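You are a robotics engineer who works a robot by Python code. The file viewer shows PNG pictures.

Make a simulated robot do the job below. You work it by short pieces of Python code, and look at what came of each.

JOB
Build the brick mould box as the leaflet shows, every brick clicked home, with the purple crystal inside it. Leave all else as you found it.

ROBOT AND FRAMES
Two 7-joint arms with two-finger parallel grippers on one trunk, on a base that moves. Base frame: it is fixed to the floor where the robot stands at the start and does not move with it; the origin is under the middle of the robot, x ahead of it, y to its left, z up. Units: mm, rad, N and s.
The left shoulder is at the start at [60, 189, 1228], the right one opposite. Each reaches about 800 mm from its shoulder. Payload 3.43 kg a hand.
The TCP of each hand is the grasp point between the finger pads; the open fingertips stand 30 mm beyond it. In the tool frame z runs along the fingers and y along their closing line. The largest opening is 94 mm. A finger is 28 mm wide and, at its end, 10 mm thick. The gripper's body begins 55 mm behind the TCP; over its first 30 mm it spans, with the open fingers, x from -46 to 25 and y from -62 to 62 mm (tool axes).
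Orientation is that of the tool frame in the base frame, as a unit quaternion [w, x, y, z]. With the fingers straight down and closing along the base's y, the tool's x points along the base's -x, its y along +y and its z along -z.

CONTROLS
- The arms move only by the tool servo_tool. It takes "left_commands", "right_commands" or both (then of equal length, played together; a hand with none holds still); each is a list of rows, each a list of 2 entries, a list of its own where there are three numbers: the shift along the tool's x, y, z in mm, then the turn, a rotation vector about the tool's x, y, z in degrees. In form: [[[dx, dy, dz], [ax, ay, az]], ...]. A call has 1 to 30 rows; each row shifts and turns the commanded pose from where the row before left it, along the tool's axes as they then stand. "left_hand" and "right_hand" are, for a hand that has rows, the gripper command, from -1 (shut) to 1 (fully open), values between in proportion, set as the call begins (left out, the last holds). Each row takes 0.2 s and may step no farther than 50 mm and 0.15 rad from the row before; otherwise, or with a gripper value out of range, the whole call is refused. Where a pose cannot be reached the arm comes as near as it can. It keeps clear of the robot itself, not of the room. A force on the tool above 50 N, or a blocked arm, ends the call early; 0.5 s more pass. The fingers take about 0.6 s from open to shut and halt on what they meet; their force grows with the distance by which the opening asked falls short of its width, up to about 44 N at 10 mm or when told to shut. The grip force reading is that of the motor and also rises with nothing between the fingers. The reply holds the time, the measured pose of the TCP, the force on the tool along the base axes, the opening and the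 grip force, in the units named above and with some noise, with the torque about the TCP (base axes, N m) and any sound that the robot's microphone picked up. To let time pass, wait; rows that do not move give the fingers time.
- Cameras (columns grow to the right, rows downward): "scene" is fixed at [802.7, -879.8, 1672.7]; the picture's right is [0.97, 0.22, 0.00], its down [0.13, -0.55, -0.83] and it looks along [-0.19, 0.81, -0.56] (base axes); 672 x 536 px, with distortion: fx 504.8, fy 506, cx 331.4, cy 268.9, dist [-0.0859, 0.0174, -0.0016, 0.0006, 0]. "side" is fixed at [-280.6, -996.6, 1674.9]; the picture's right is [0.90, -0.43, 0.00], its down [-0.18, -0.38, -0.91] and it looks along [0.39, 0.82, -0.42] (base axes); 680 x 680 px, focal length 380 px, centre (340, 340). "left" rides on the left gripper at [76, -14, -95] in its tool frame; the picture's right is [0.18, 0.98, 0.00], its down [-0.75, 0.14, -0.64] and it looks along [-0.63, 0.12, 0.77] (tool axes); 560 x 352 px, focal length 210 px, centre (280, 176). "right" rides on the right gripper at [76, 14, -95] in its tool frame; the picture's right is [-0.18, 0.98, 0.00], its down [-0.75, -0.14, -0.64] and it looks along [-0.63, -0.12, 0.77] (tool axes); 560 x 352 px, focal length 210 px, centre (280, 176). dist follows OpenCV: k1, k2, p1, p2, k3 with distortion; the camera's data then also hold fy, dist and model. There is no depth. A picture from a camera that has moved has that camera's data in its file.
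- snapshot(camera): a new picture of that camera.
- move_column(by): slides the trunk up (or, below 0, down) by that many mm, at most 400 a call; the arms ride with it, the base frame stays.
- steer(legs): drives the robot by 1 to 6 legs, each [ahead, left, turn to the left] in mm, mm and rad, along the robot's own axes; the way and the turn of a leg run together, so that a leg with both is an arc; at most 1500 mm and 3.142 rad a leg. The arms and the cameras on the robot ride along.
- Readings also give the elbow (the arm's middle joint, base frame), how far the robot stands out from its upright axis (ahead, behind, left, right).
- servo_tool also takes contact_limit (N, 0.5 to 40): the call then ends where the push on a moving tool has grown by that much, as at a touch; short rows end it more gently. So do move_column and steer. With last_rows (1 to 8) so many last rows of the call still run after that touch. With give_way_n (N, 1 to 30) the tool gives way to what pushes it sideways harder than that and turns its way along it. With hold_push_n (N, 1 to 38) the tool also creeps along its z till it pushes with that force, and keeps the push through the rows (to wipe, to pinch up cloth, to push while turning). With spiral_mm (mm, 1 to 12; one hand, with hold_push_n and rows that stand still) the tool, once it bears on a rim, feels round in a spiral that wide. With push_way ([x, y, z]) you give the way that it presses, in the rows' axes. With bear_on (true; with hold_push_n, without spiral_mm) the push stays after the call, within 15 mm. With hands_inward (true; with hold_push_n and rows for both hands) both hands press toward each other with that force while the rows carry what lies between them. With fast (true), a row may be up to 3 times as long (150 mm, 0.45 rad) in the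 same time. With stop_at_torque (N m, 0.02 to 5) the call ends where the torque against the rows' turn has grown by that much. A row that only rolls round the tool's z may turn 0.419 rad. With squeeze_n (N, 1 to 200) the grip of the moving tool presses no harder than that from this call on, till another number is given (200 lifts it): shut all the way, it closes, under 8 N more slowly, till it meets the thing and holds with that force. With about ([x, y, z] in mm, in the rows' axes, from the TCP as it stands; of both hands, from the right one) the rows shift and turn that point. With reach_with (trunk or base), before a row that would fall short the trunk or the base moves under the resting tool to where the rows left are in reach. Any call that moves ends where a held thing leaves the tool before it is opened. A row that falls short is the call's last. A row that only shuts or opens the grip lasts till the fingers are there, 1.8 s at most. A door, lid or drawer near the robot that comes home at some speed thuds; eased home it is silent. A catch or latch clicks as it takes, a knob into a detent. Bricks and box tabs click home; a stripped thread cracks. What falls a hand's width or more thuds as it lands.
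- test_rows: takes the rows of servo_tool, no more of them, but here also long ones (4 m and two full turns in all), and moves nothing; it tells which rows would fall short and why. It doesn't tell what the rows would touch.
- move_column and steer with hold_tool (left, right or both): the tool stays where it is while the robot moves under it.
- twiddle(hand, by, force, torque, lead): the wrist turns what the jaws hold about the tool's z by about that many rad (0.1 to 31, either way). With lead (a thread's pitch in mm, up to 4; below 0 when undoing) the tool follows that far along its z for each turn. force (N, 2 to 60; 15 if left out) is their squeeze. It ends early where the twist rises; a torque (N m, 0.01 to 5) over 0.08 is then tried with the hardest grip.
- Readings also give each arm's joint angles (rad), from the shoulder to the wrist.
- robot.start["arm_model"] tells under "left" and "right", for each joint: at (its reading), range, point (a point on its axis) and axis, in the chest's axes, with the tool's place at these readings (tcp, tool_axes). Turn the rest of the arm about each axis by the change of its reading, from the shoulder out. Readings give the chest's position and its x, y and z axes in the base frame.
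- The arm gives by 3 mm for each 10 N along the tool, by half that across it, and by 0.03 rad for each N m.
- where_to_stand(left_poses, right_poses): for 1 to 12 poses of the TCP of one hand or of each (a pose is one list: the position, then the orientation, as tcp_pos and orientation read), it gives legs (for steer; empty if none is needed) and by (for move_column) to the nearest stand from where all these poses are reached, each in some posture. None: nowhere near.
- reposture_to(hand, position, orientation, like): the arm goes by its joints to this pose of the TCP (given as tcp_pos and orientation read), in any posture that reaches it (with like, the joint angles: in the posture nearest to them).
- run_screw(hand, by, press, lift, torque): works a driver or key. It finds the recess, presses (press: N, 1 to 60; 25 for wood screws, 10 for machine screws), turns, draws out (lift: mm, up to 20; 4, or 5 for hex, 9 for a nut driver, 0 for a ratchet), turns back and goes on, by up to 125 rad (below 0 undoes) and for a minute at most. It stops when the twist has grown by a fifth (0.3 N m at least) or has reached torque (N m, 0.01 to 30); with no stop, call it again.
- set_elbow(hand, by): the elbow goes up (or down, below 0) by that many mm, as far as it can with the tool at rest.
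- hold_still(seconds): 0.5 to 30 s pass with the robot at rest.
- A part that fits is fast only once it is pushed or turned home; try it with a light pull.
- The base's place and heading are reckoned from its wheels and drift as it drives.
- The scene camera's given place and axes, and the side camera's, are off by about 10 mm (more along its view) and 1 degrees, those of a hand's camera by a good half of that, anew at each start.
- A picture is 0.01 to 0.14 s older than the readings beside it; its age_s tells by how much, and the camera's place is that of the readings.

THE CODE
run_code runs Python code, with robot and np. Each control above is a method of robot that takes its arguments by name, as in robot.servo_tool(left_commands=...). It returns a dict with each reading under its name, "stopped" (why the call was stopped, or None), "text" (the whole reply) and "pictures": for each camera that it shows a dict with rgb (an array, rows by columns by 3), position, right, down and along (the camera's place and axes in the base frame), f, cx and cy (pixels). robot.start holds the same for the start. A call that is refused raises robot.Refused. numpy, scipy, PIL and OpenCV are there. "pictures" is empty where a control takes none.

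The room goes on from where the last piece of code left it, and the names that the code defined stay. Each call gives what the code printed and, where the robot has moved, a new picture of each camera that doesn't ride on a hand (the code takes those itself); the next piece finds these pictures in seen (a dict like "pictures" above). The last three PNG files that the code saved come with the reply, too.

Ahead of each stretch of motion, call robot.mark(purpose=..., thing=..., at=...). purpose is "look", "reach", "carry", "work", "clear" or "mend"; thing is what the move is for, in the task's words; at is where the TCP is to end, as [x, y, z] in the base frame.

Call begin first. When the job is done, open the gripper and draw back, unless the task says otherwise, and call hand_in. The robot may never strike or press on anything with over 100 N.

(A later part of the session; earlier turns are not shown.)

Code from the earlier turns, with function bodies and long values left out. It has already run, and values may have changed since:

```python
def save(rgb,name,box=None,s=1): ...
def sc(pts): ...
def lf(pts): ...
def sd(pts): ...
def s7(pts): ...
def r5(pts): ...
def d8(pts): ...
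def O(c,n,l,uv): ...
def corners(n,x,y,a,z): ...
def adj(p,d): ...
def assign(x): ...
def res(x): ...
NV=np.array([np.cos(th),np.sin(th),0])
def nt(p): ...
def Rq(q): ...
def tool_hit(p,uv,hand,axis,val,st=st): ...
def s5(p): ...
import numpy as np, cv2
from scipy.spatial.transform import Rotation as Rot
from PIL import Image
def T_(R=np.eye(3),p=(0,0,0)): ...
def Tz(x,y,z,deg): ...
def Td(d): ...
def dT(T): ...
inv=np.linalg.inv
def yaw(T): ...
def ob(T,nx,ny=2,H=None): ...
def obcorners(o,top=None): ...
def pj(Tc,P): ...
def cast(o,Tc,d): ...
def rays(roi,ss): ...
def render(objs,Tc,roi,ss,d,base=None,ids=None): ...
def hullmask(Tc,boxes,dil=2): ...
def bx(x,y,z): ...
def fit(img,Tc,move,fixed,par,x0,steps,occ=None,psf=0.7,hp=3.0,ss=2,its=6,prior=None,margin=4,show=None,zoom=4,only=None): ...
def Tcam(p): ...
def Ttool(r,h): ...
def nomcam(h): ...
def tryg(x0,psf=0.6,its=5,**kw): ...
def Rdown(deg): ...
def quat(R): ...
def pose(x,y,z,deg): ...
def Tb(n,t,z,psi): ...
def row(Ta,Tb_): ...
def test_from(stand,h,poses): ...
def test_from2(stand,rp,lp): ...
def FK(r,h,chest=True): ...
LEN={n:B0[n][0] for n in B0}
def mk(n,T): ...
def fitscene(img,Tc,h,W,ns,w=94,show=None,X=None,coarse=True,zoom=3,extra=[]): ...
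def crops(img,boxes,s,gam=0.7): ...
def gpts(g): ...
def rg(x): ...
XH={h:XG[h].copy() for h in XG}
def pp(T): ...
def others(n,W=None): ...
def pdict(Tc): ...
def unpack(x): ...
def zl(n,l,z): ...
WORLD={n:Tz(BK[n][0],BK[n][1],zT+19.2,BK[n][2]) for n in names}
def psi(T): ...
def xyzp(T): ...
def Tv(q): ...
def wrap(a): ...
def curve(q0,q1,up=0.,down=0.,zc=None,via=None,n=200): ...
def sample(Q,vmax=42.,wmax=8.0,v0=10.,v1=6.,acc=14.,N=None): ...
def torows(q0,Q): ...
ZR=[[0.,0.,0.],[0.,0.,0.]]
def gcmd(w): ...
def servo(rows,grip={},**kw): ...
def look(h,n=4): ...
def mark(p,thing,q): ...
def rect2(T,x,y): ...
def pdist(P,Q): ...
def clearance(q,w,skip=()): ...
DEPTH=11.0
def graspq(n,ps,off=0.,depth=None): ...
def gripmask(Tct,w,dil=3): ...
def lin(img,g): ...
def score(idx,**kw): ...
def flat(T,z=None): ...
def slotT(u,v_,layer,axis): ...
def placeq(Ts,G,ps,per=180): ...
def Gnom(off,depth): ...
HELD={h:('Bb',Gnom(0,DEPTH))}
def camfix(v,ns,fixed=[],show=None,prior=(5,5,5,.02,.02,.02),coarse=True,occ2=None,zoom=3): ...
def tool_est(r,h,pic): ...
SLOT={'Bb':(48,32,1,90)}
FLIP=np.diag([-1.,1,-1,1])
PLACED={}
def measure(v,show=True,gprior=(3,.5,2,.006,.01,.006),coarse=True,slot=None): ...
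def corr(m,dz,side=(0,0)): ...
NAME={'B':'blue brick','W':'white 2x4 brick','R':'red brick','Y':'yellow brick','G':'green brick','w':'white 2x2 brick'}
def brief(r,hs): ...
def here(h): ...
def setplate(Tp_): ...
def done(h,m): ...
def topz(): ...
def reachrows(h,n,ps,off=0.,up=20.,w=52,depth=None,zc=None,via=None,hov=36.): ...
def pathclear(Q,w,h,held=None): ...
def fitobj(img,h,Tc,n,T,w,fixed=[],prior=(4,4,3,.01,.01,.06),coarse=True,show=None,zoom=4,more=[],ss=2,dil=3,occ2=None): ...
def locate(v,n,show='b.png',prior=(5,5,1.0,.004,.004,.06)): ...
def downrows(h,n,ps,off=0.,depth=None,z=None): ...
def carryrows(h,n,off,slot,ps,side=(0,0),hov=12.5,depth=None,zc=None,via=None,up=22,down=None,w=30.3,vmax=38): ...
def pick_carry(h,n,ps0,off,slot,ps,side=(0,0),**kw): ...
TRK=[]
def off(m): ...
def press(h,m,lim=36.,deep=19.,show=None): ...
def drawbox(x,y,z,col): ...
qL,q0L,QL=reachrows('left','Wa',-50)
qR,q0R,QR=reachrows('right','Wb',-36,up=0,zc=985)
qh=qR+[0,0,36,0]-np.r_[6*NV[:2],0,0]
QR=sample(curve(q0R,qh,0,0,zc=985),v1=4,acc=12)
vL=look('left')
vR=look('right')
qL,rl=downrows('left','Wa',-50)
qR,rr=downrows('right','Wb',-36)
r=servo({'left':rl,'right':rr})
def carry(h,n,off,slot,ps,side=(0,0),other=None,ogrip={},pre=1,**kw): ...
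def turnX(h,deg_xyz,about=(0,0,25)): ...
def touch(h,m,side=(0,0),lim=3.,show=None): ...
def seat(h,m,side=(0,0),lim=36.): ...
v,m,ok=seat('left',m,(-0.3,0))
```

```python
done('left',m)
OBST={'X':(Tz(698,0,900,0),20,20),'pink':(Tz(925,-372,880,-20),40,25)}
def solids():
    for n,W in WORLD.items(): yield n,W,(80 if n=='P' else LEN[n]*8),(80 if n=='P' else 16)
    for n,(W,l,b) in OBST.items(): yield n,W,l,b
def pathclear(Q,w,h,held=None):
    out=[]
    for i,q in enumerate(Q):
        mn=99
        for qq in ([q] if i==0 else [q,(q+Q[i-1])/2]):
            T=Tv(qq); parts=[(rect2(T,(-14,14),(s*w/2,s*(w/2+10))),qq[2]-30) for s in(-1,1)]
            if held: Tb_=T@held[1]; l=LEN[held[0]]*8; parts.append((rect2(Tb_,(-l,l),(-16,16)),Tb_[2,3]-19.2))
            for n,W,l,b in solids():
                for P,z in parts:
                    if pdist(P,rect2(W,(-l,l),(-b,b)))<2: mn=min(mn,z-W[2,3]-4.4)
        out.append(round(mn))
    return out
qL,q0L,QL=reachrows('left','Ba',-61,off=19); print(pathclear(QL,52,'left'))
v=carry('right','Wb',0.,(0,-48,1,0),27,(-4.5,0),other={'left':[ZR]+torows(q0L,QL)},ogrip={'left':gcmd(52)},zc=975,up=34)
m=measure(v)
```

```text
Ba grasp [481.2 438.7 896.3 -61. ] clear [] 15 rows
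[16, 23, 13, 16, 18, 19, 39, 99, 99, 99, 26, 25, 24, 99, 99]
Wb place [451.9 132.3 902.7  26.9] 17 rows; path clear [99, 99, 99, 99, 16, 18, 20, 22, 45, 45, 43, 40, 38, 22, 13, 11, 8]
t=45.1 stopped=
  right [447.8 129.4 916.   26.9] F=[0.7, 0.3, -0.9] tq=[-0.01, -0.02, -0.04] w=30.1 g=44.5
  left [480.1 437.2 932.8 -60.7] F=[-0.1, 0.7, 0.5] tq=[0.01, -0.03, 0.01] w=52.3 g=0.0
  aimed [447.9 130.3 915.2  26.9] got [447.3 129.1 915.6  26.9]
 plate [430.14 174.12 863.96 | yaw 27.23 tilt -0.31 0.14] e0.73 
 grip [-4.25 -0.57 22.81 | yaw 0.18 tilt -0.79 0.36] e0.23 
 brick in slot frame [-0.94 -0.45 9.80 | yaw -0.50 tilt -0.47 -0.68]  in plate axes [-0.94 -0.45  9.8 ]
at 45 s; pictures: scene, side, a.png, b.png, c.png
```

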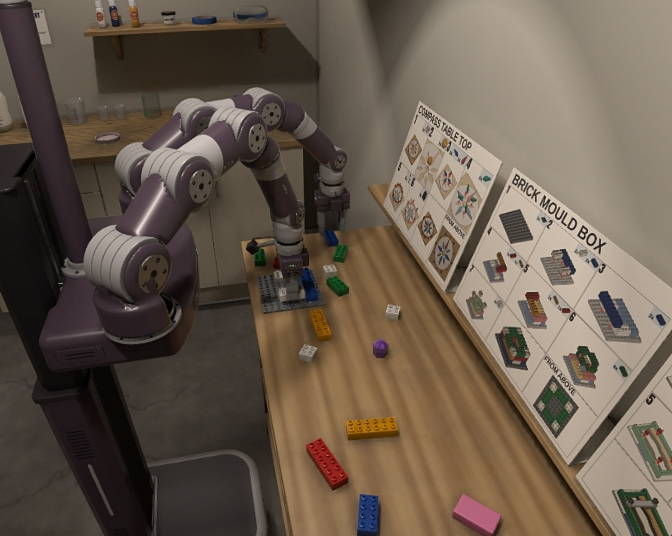

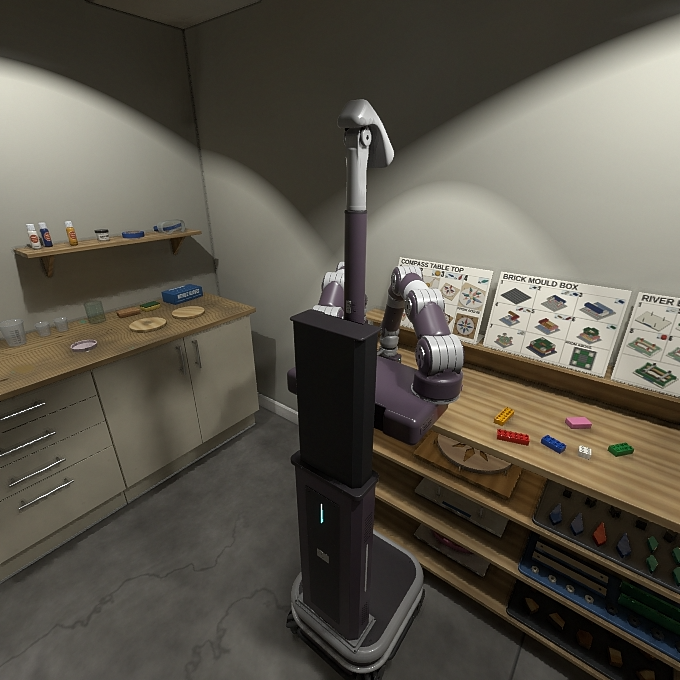

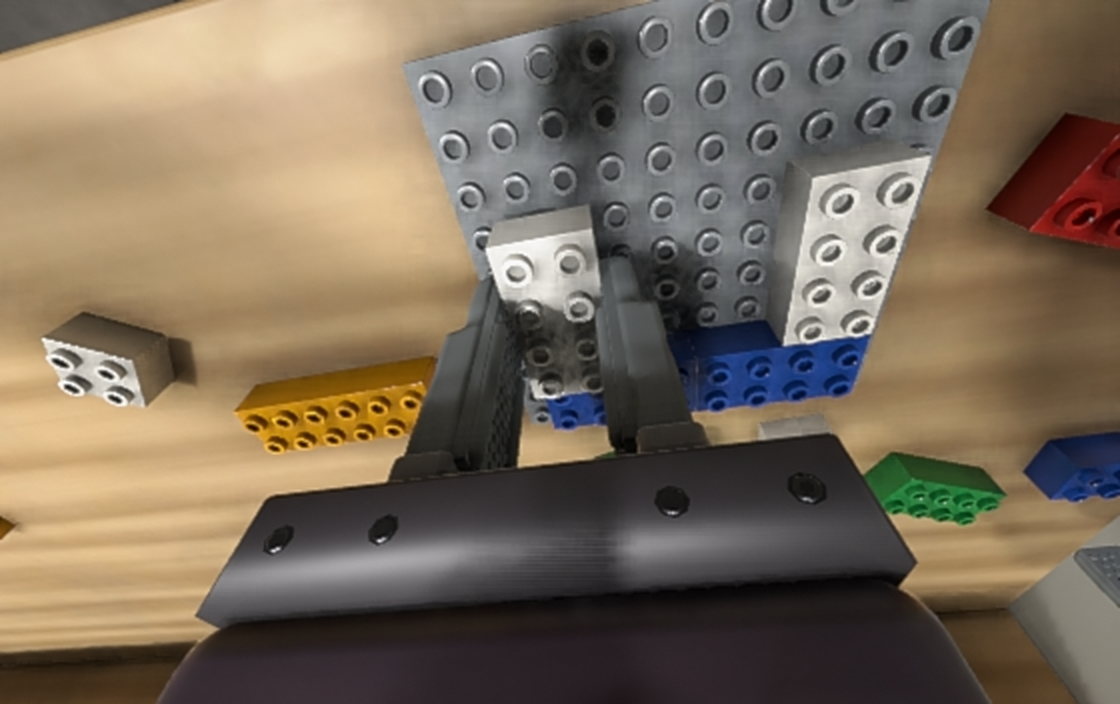

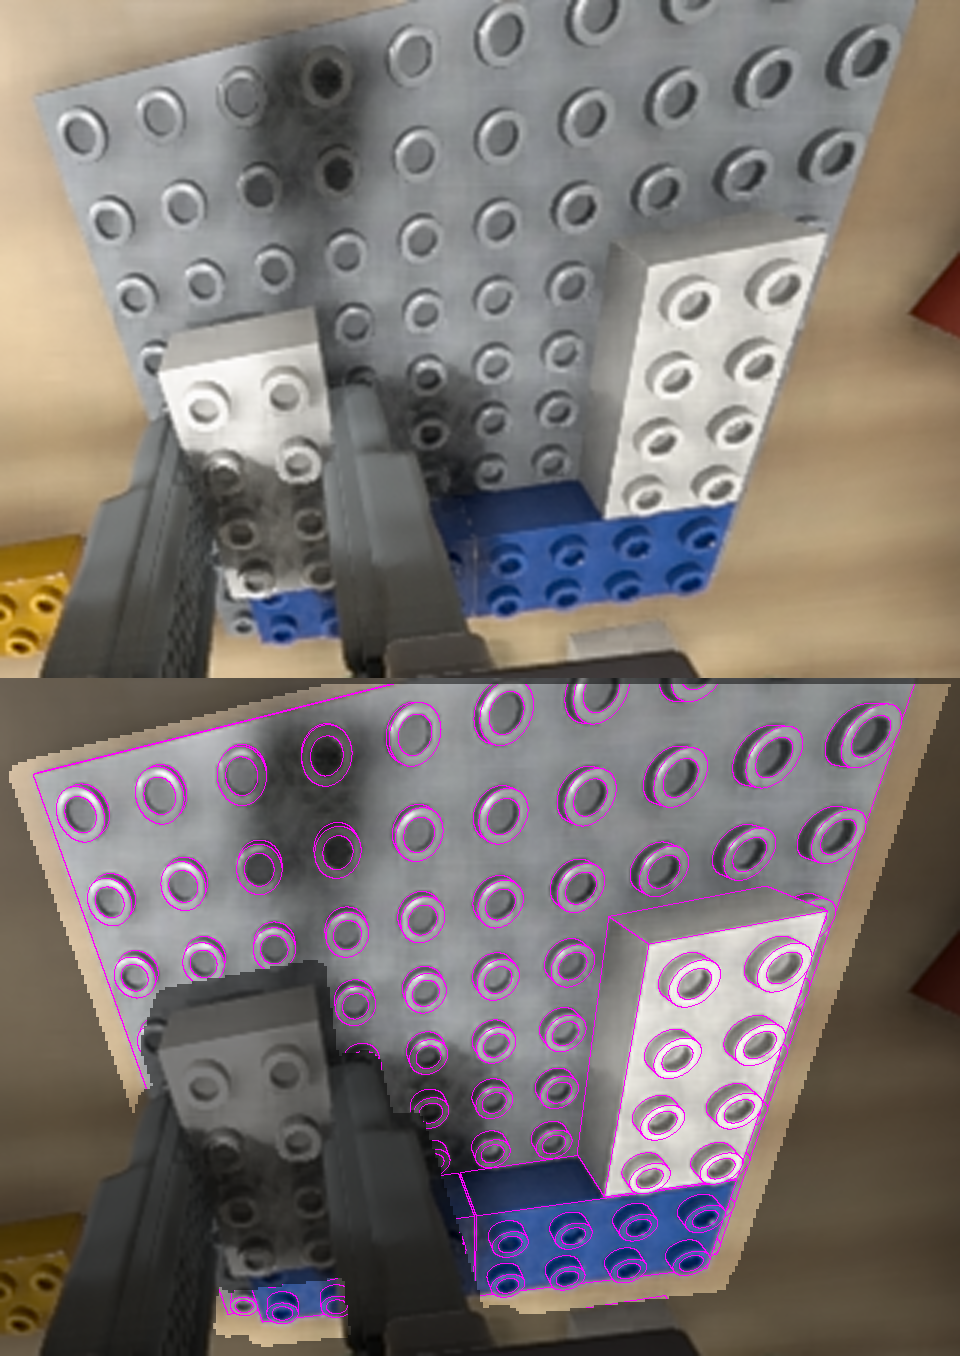

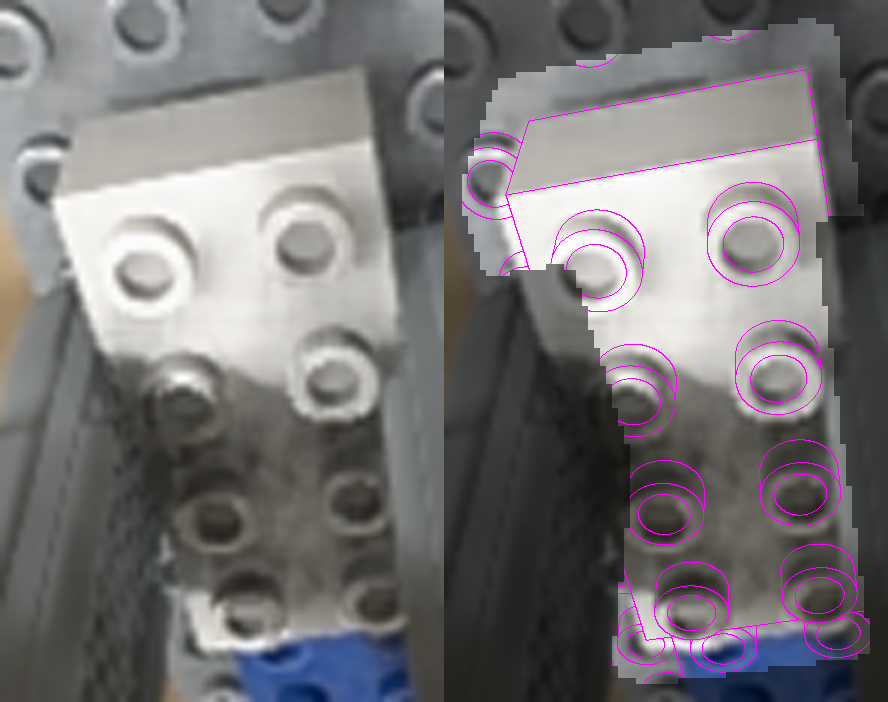

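```python
def fitheld(v,n,G,bg,gprior,show,multi):
    best=None
    for dx in ((0,-2.5,2.5) if multi else (0,)):
        g=fitobj(v['img'],v['h'],v['Tc'],n,v['tool']@G@Td([dx,0,0,0,0,0]),v['w'],fixed=bg,prior=gprior,coarse=False,show=show,zoom=6,dil=2,ss=3)
        g['sc']=g['elog']+g['expl']
        if multi: print('    try',dx,pp(inv(v['tool'])@g['T']@FLIP),'%.2f %.2f'%(g['elog'],g['expl']))
        if best is None or g['sc']>best['sc']: best=g
    return best
def measure(v,show=True,gprior=(3,.4,.5,.003,.006,.004),coarse=True,slot=None,multi=False):
    h=v['h']; n,G=HELD[h]
    held=mk(n,v['tool']@G); occ=hullmask(v['Tc'],[obcorners(held)],3)
    f=fitobj(v['img'],h,v['Tc'],'P',WORLD['P'],v['w'],fixed=[mk(m,WORLD[m]) for m in WORLD if m!='P' and m not in PLACED and np.linalg.norm(WORLD[m][:2,3]-WORLD['P'][:2,3])<200],
             prior=(5,5,3,.01,.01,.02),more=[(m,PLACED[m]) for m in PLACED],occ2=occ,show=show,zoom=3,coarse=coarse)
    Tp_=f['T']; bg=[mk('P',Tp_)]+[mk(m,Tp_@PLACED[m]) for m in PLACED]
    g=fitheld(v,n,G,bg,gprior,show,multi)
    G2=inv(v['tool'])@g['T']; u,v_,L,ax=slot or SLOT[n]; Ts=Tp_@Tz(u,v_,19.2*L,ax)
    per=90 if LEN[n]==2 else 180; Ts=Ts@Tz(0,0,0,per*np.round(yaw(inv(Ts)@g['T'])/per))
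    E=inv(Ts)@g['T']; m=dict(P=Tp_,G=G2,Ts=Ts,E=E,B=g['T'],tool=v['tool'])
    print(' plate',pp(Tp_),'e%.2f'%f['elog'],'| grip',pp(G2@FLIP),'e%.2f'%g['elog'],'\n OFFSET u,v,z',off(m).round(2),'yaw %.2f tilt %.2f %.2f'%tuple(Rot.from_matrix(E[:3,:3]).as_euler('ZYX',degrees=True)))
    if show:
        a,b=f['pic'],g['pic']; Hh=max(a.shape[0],b.shape[0]); pad=lambda x:np.pad(x,((0,Hh-x.shape[0]),(0,0),(0,0)))
        Image.fromarray(np.concatenate([pad(a),pad(b)],1)).save('b.png')
    return m
m=measure(v,multi=True)
```

```text
try 0 [-1.03 -0.04 19.81 | yaw -0.10 tilt -0.37 0.02] 0.24 0.19
    try -2.5 [2.90 -0.15 18.19 | yaw -0.08 tilt -0.46 0.02] 0.20 0.16
    try 2.5 [-2.91 -0.49 19.39 | yaw -0.37 tilt -0.93 0.01] 0.59 0.49
 plate [430.14 174.12 863.96 | yaw 27.23 tilt -0.31 0.14] e0.75 | grip [-2.91 -0.49 19.39 | yaw -0.37 tilt -0.93 0.01] e0.59 
 OFFSET u,v,z [-2.1  -0.43 13.22] yaw 0.05 tilt -0.60 -0.32
at 45 s; pictures: b.png
```

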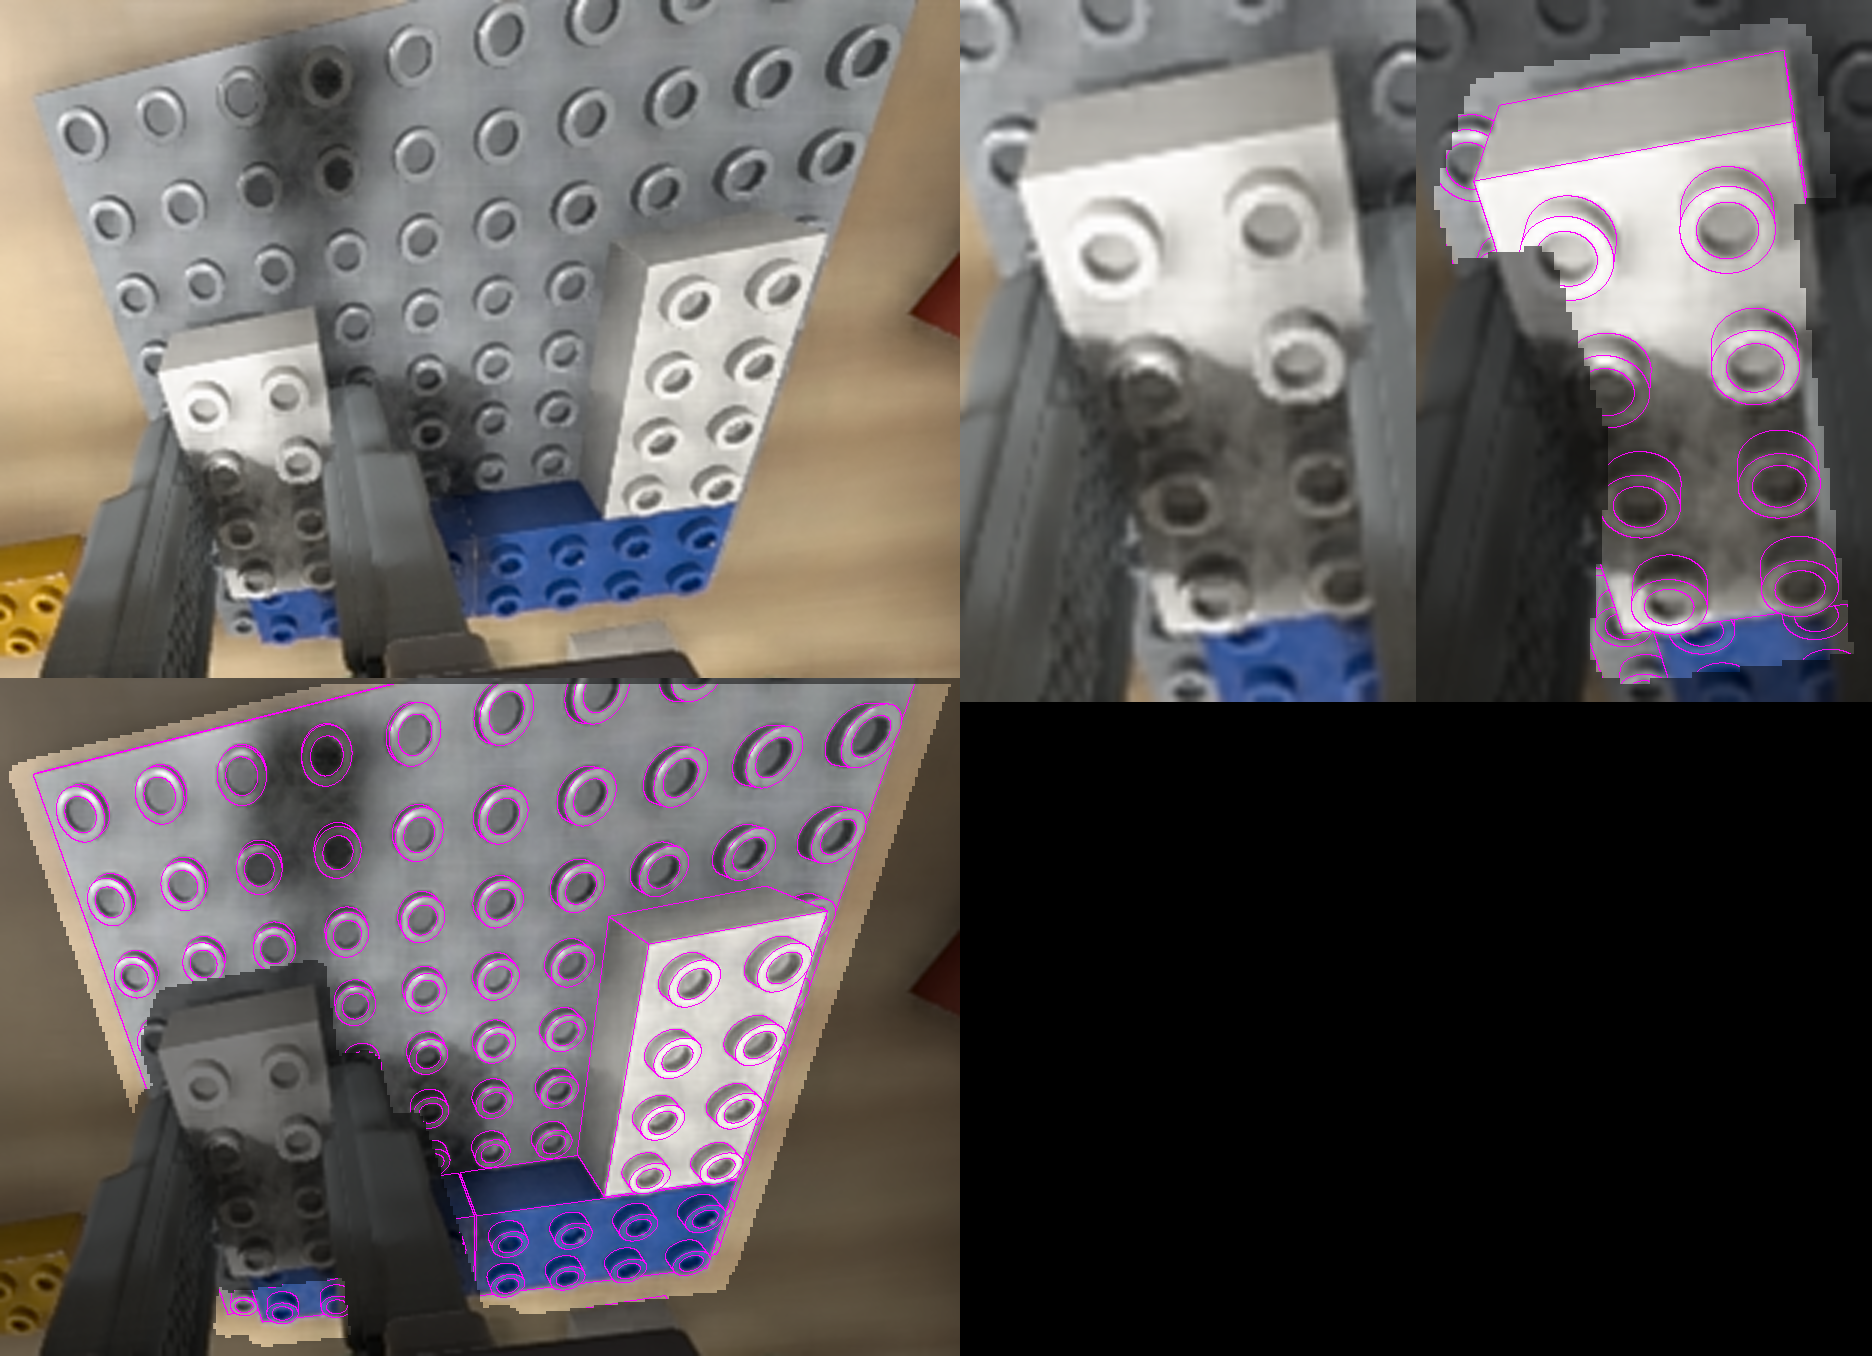

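```python
turnX('right',(0,0.4,0)); XH['right'][1,3]+=0.45; XH['left'][1,3]-=0.1
v['Tc']=v['tool']@XH['right']; HELD['right']=('Wb',Gnom(-2.9,10.6)); m=measure(v,show=None)
v,m,ok=seat('right',m,(-0.3,0))
```

```text
plate [429.77 174.44 863.92 | yaw 27.23 tilt 0.08 0.13] e0.76 | grip [-2.94 -0.05 19.41 | yaw -0.35 tilt -0.56 0.02] e0.60 
 OFFSET u,v,z [-2.09 -0.44 13.23] yaw 0.03 tilt -0.62 -0.33
t=46.6 stopped=stopped in row 5 (right hand): the force on the tool changed by as much as 
  right [449.7 132.6 905.7  26.9] F=[-0.4, -0.1, -0.9] tq=[-0.03, 0.05, -0.05] w=30.1 g=43.9
 plate [430.03 175.85 864.32 | yaw 27.30 tilt 0.02 0.20] e0.76 | grip [-3.02 -0.08 19.53 | yaw -0.44 tilt -0.68 0.07] e0.63 
 OFFSET u,v,z [ 0.45 -0.19  3.11] yaw 0.05 tilt -0.76 -0.39
t=48.8 stopped=stopped in row 9 (right hand): the force on the tool changed by as much as 
  right [451.1 131.8 902.   26.8] F=[-0.4, 0.8, 2.6] tq=[-0.12, 0.12, -0.04] w=30.1 g=43.6
  > heard: click
 plate [430.75 176.57 863.86 | yaw 27.28 tilt 0.05 0.15] e0.77 | grip [-2.97 -0.06 19.47 | yaw -0.38 tilt -0.57 0.16] e0.62 
 OFFSET u,v,z [ 0.38 -0.2  -0.02] yaw 0.04 tilt -0.45 -0.50
CLICK
at 49 s; pictures: scene, side, a.png
```

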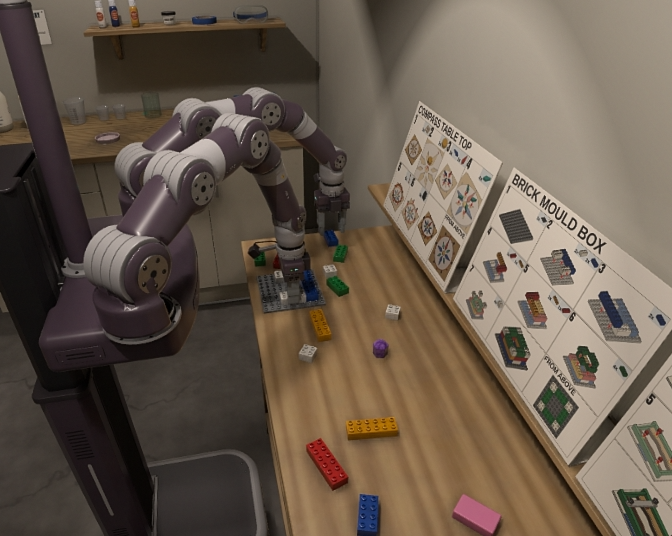

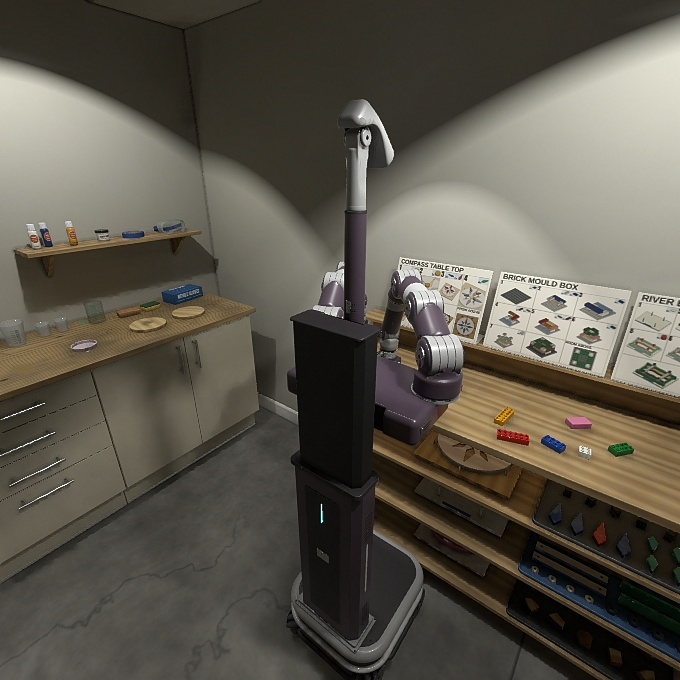

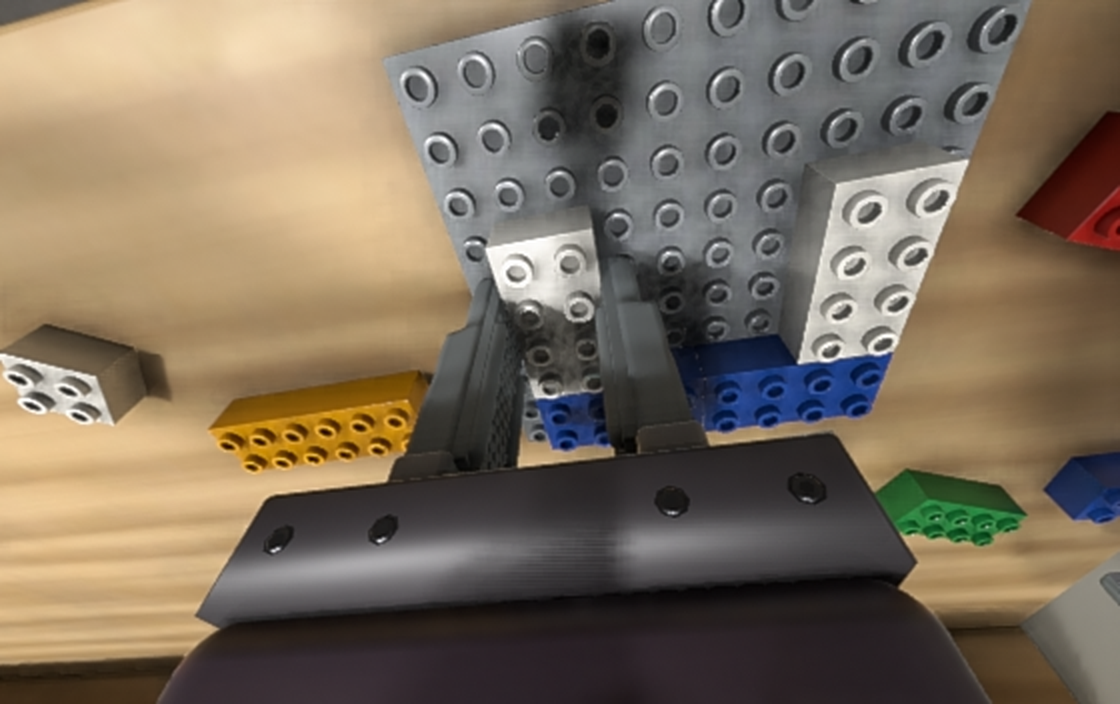

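```python
done('right',m)
def inhand(h,n,off_,depth=None):
    """where the brick lies between the open fingers"""
    v=look(h); G=Gnom(off_,DEPTH if depth is None else depth); best=None
    G0=inv(v['tool'])@WORLD[n]; 
    if (G0@FLIP)[0,0]<0.5: G0=G0@Tz(0,0,0,90*np.round(-yaw(inv(G)@G0)/90))
    f=fitobj(v['img'],h,v['Tc'],n,v['tool']@G0,v['w'],fixed=others(n),prior=(3,3,.7,.004,.004,.02),show='c.png',zoom=5)
    G=inv(v['tool'])@f['T']; print(' in hand',pp(G@FLIP),'e%.2f'%f['elog']); return G[0,3],30-G[2,3],G
vL=look('left'); locate(vL,'Ba',show=None)
qL,rl=downrows('left','Ba',-61,18.); mark('reach',NAME['B'],qL); r=servo({'left':rl})
ox,dep,G=inhand('left','Ba',18.)
qR,q0R,QR=reachrows('right','Bd',98,off=17,zc=975); print(pathclear(QR,52,'right'))
```

```text
Ba [472.05 455.35 877.30 | yaw -61.04 tilt 0.00 0.00] -> [473.15 455.54 877.91 | yaw -61.70 tilt 0.20 0.39] e0.64 
   log [473.48 455.30 876.75 | yaw -61.75 tilt 0.09 0.33] e0.66
t=50.4 stopped=
  left [482.9 442.1 896.8 -61.4] F=[0.2, -0.6, -0.2] tq=[0.02, -0.01, 0.03] w=52.3 g=0.0
 in hand [16.44 -0.14 20.17 | yaw 0.05 tilt 0.05 -0.63] e0.57
Bd grasp [ 743.1 -378.3  896.3   98.3] clear [('Rb', np.float64(22.3))] 19 rows
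[13, 22, 18, 28, 99, 46, 47, 49, 51, 99, 99, 51, 49, 48, 43, 38, 35, 99, 99]
at 50 s; pictures: scene, side, c.png
```

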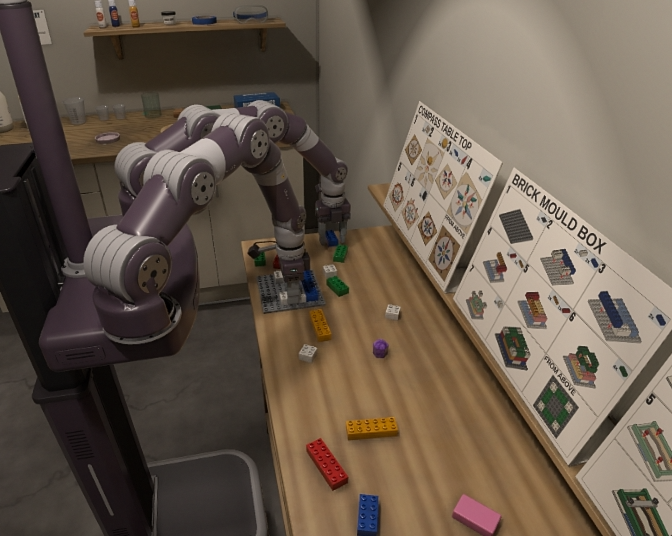

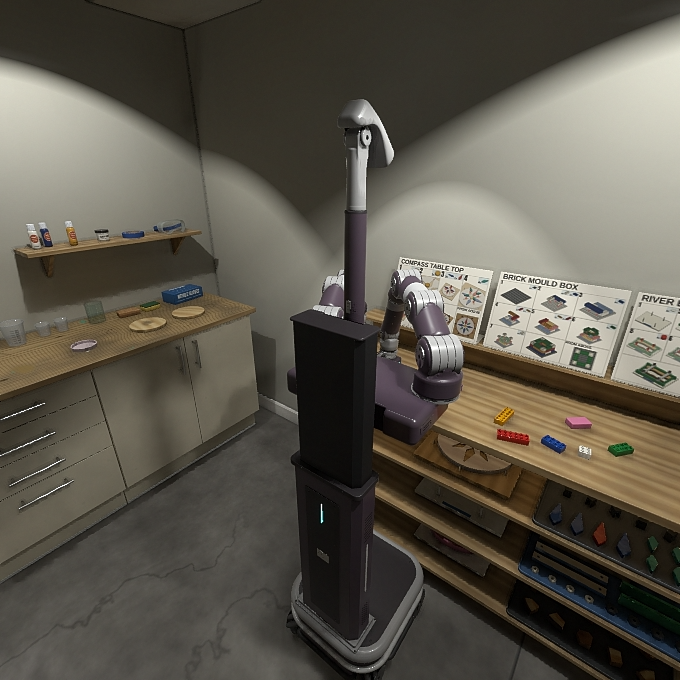

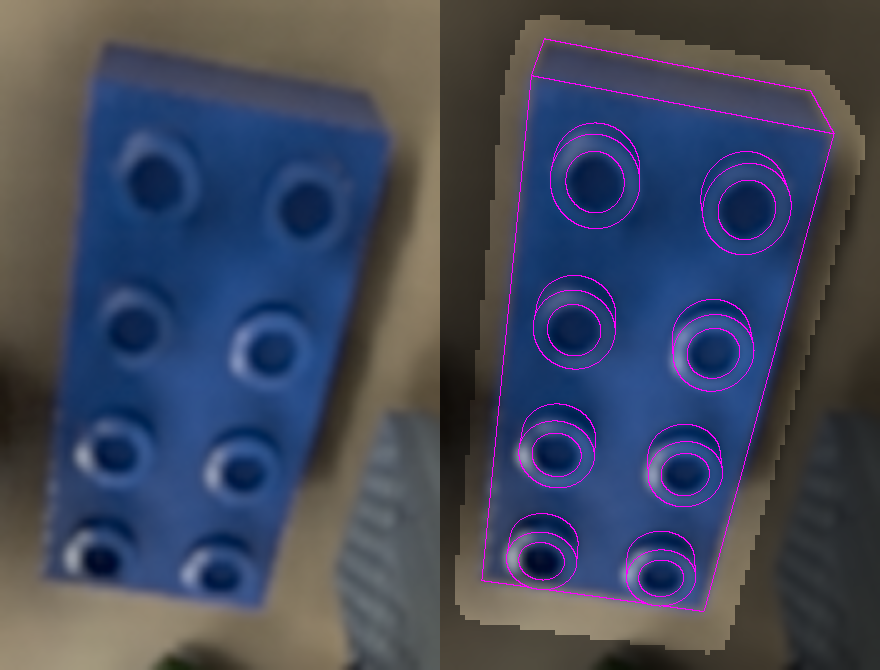

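```python
v=carry('left','Ba',ox,(-48,32,1,90),-62,(-4.5,-2.5),other={'right':[ZR]+torows(q0R,QR)},ogrip={'right':gcmd(52)},depth=dep,pre=2)
m=measure(v,multi=True)
```

```text
Ba place [381.  168.4 903.9 -62.7] 13 rows; path clear [99, 99, 99, 99, 99, 99, 36, 17, 17, 16, 10, 11, 8]
t=55.6 stopped=
  left [379.7 163.7 913.1 -62.8] F=[-0.6, 0.9, -0.2] tq=[-0.01, -0.01, 0.0] w=30.4 g=43.9
  right [ 744.7 -379.   931.4   98.2] F=[0.2, 0.1, 0.3] tq=[0.04, 0.03, 0.03] w=52.2 g=0.1
  aimed [378.1 164.1 916.4 -62.7] got [379.3 163.3 914.7 -62.8]
    try 0 [16.02 0.13 19.94 | yaw 0.37 tilt -0.16 -0.05] 0.40 0.24
    try -2.5 [19.67 0.13 17.51 | yaw 0.22 tilt -0.61 0.00] 0.19 0.12
    try 2.5 [16.04 0.13 19.89 | yaw 0.35 tilt -0.14 -0.06] 0.38 0.24
 plate [429.79 174.32 864.46 | yaw 26.97 tilt -0.14 0.21] e0.69 | grip [16.02 0.13 19.94 | yaw 0.37 tilt -0.16 -0.05] e0.40 
 OFFSET u,v,z [-2.02 -2.75 11.17] yaw -0.16 tilt -0.22 -0.27
at 56 s; pictures: scene, side, a.png
```

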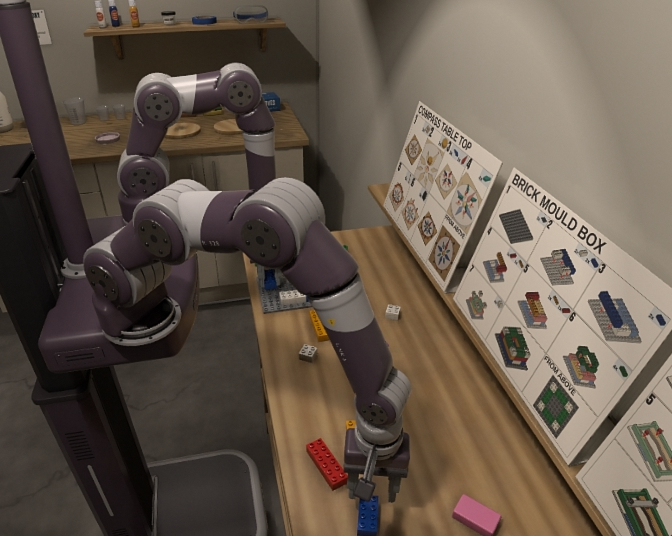

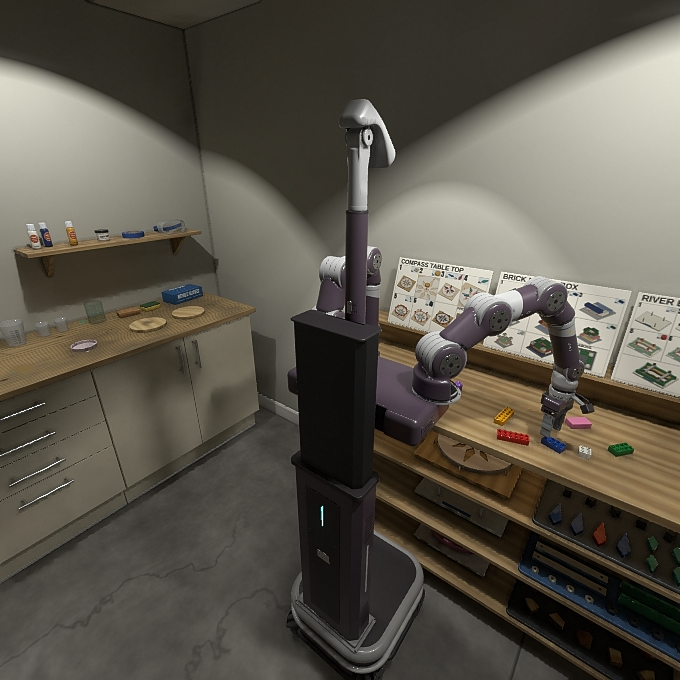

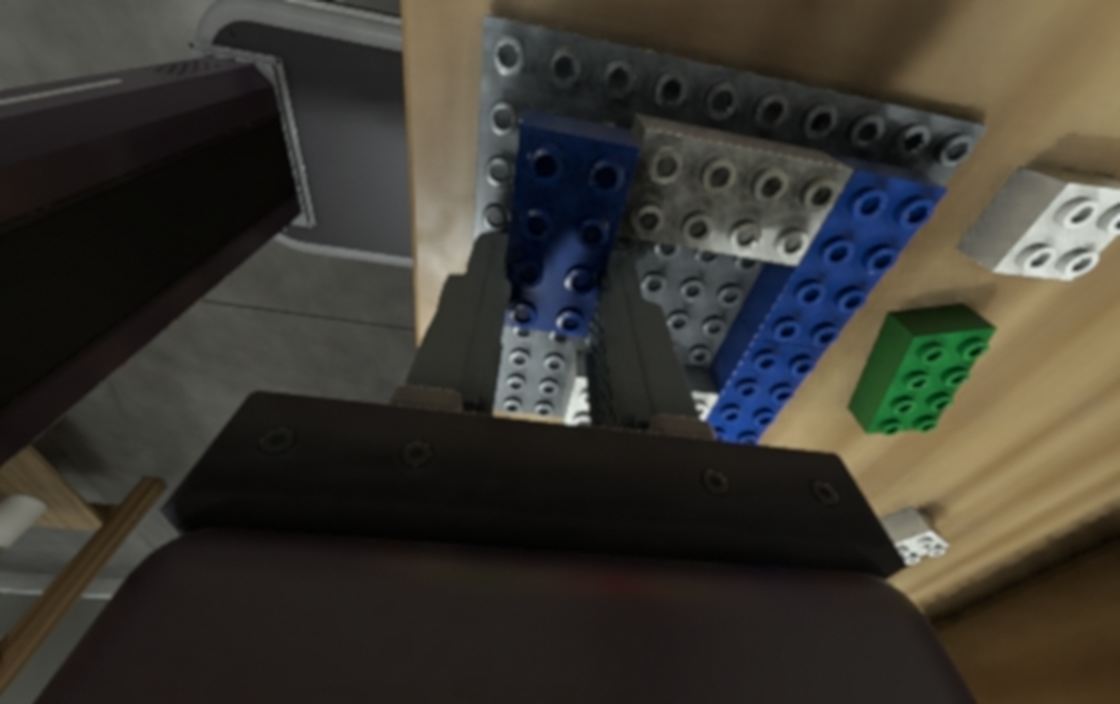

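```python
v,m,ok=seat('left',m,(-0.3,-0.3))
```

```text
t=57.2 stopped=stopped in row 5 (left hand): the force on the tool changed by as much as w
  left [378.3 166.7 907.9 -62.8] F=[-0.5, 0.6, 0.9] tq=[0.01, 0.02, -0.03] w=30.4 g=43.6
 plate [429.37 174.19 864.39 | yaw 26.93 tilt -0.06 0.23] e0.69 | grip [16.01 0.05 19.98 | yaw 0.49 tilt -0.27 -0.08] e0.44 
 OFFSET u,v,z [-1.69  0.24  4.59] yaw -0.25 tilt -0.32 -0.21
t=59.9 stopped=stopped in row 11 (left hand): the force on the tool changed by as much as 
  left [381.3 166.5 904.1 -62.8] F=[0.1, 0.4, 2.4] tq=[0.13, 0.17, -0.06] w=30.4 g=44.3
  > heard: click
 plate [430.61 173.92 864.23 | yaw 26.73 tilt -0.04 0.22] e0.69 | grip [16.00 0.12 19.88 | yaw 0.33 tilt -0.49 -0.13] e0.50 
 OFFSET u,v,z [-0.06 -0.32  0.09] yaw 0.04 tilt -0.45 -0.14
CLICK
at 60 s; pictures: scene, side, a.png
```

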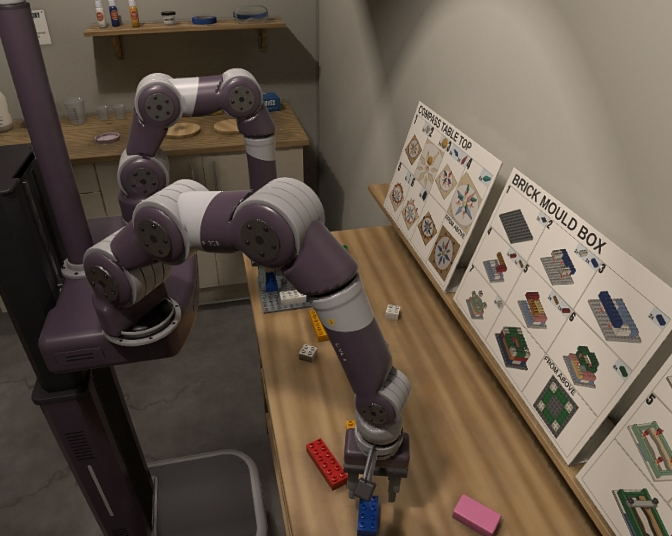

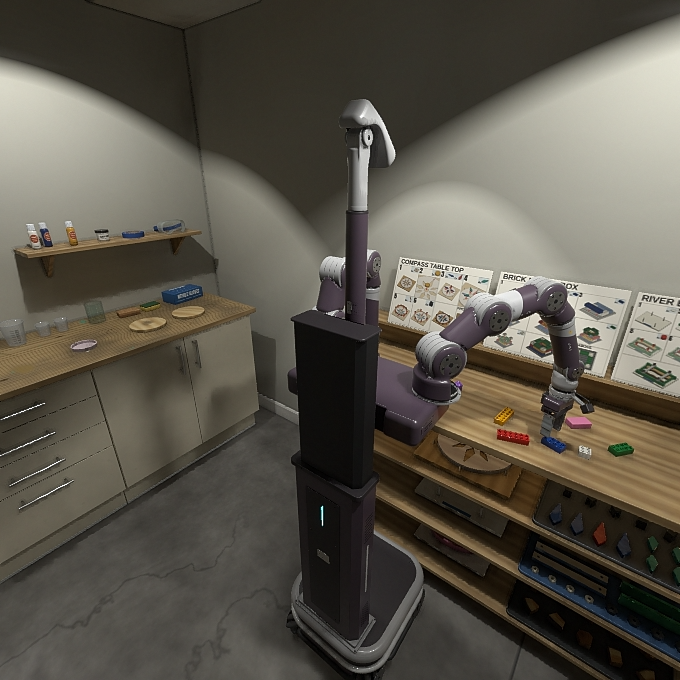

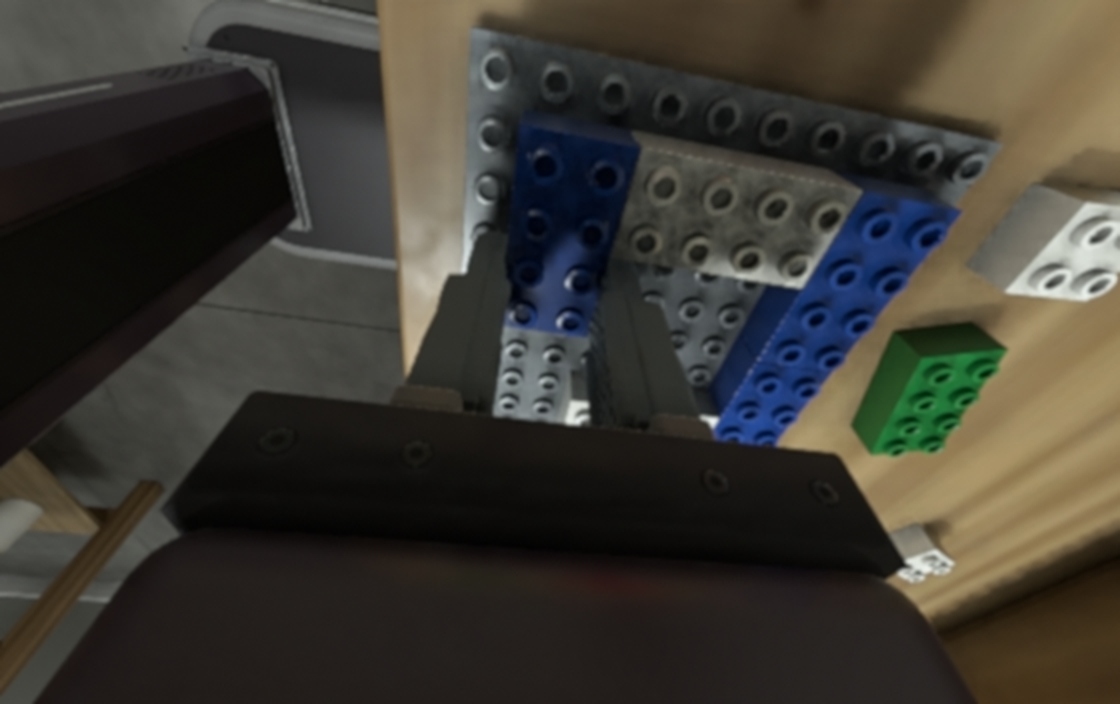

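```python
done('left',m)
def descend(h,n,ps,off_,depth=None):
    v=look(h); locate(v,n,show=None)
    q,rows=downrows(h,n,ps,off_,depth); print(' clear',clearance(q,v['w'],[n])); mark('reach',NAME[n[0]],q); r=servo({h:rows})
    if r['stopped']: raise RuntimeError('stopped')
    return inhand(h,n,off_,depth)
ox,dep,G=descend('right','Bd',98,16.3)
```

```text
Bd [745.52 -395.15 877.30 | yaw -81.73 tilt 0.00 0.00] -> [743.75 -398.47 876.51 | yaw -82.25 tilt 0.01 0.33] e0.57 
   log [743.80 -398.35 876.13 | yaw -82.22 tilt 0.08 0.23] e0.65
 clear [('Rb', np.float64(23.8))]
t=61.5 stopped=
  right [ 740.5 -383.1  894.9   97.7] F=[-0.4, 0.7, 0.8] tq=[0.01, -0.02, 0.02] w=52.2 g=0.0
 in hand [15.08 -0.13 18.82 | yaw -0.16 tilt -0.11 0.43] e0.64
at 62 s; pictures: scene, side, c.png
```

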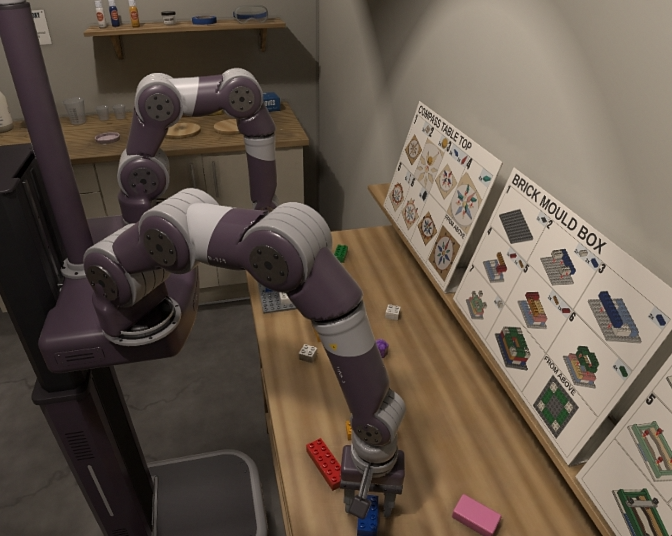

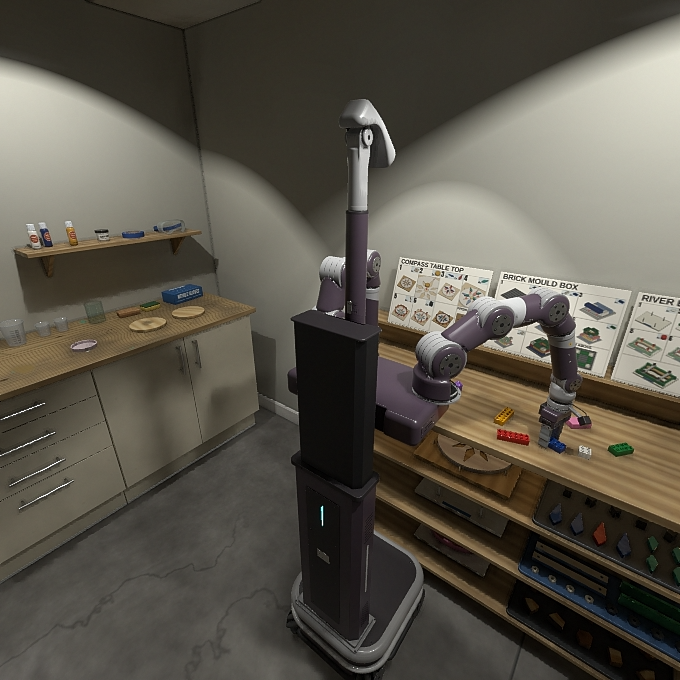

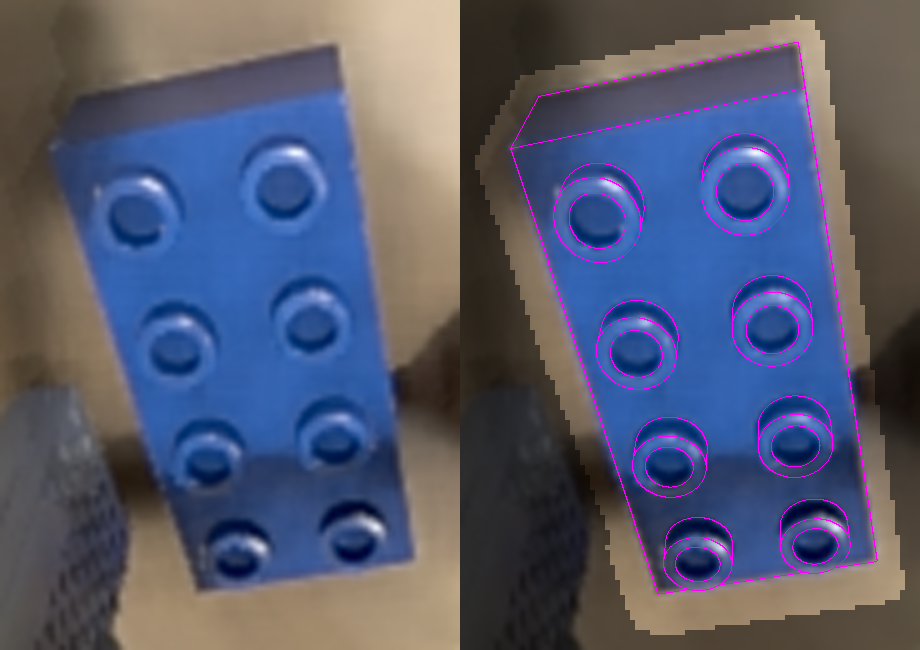

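```python
qL,q0L,QL=reachrows('left','Ra',-84,off=-4); print(pathclear(QL,52,'left'))
v=carry('right','Bd',ox,(-48,-32,1,90),117,(-4.5,-4.),other={'left':[ZR]+torows(q0L,QL)},ogrip={'left':gcmd(52)},depth=dep,hov=18.5,down=20,vmax=44)
m=measure(v,multi=True)
```

```text
Ra grasp [361.1 320.  896.3 -83.9] clear [('Ga', np.float64(10.7))] 8 rows
[-6, 3, 15, 19, 99, 99, 99, 99]
Bd place [395.4 137.2 902.5 116.7] 20 rows; path clear [99, 99, 17, 11, 15, 18, 20, 99, 99, 99, 25, 25, 26, 99, 99, 18, 18, 18, 6, 3]
t=67.1 stopped=
  right [396.  133.7 921.5 116.8] F=[-0.2, -0.3, -0.1] tq=[-0.01, -0.01, -0.01] w=30.5 g=43.6
  left [363.1 319.2 932.6 -83.8] F=[0.4, -0.4, 0.5] tq=[-0.04, 0.02, -0.02] w=52.3 g=0.1
  aimed [393.1 131.6 921.  116.7] got [396.5 132.6 921.6 116.7]
    try 0 [15.53 0.13 19.58 | yaw -0.30 tilt -0.10 0.19] 0.48 0.48
    try -2.5 [17.44 -0.06 20.05 | yaw -0.23 tilt -0.11 0.10] 0.27 0.31
    try 2.5 [15.18 0.63 17.19 | yaw -0.04 tilt 0.44 -0.04] 0.33 0.32
 plate [428.88 176.54 864.07 | yaw 27.27 tilt -0.05 -0.22] e0.73 | grip [15.53 0.13 19.58 | yaw -0.30 tilt -0.10 0.19] e0.48 
 OFFSET u,v,z [-1.25 -7.9  18.66] yaw -0.24 tilt -0.17 0.11
at 67 s; pictures: scene, side, a.png
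```

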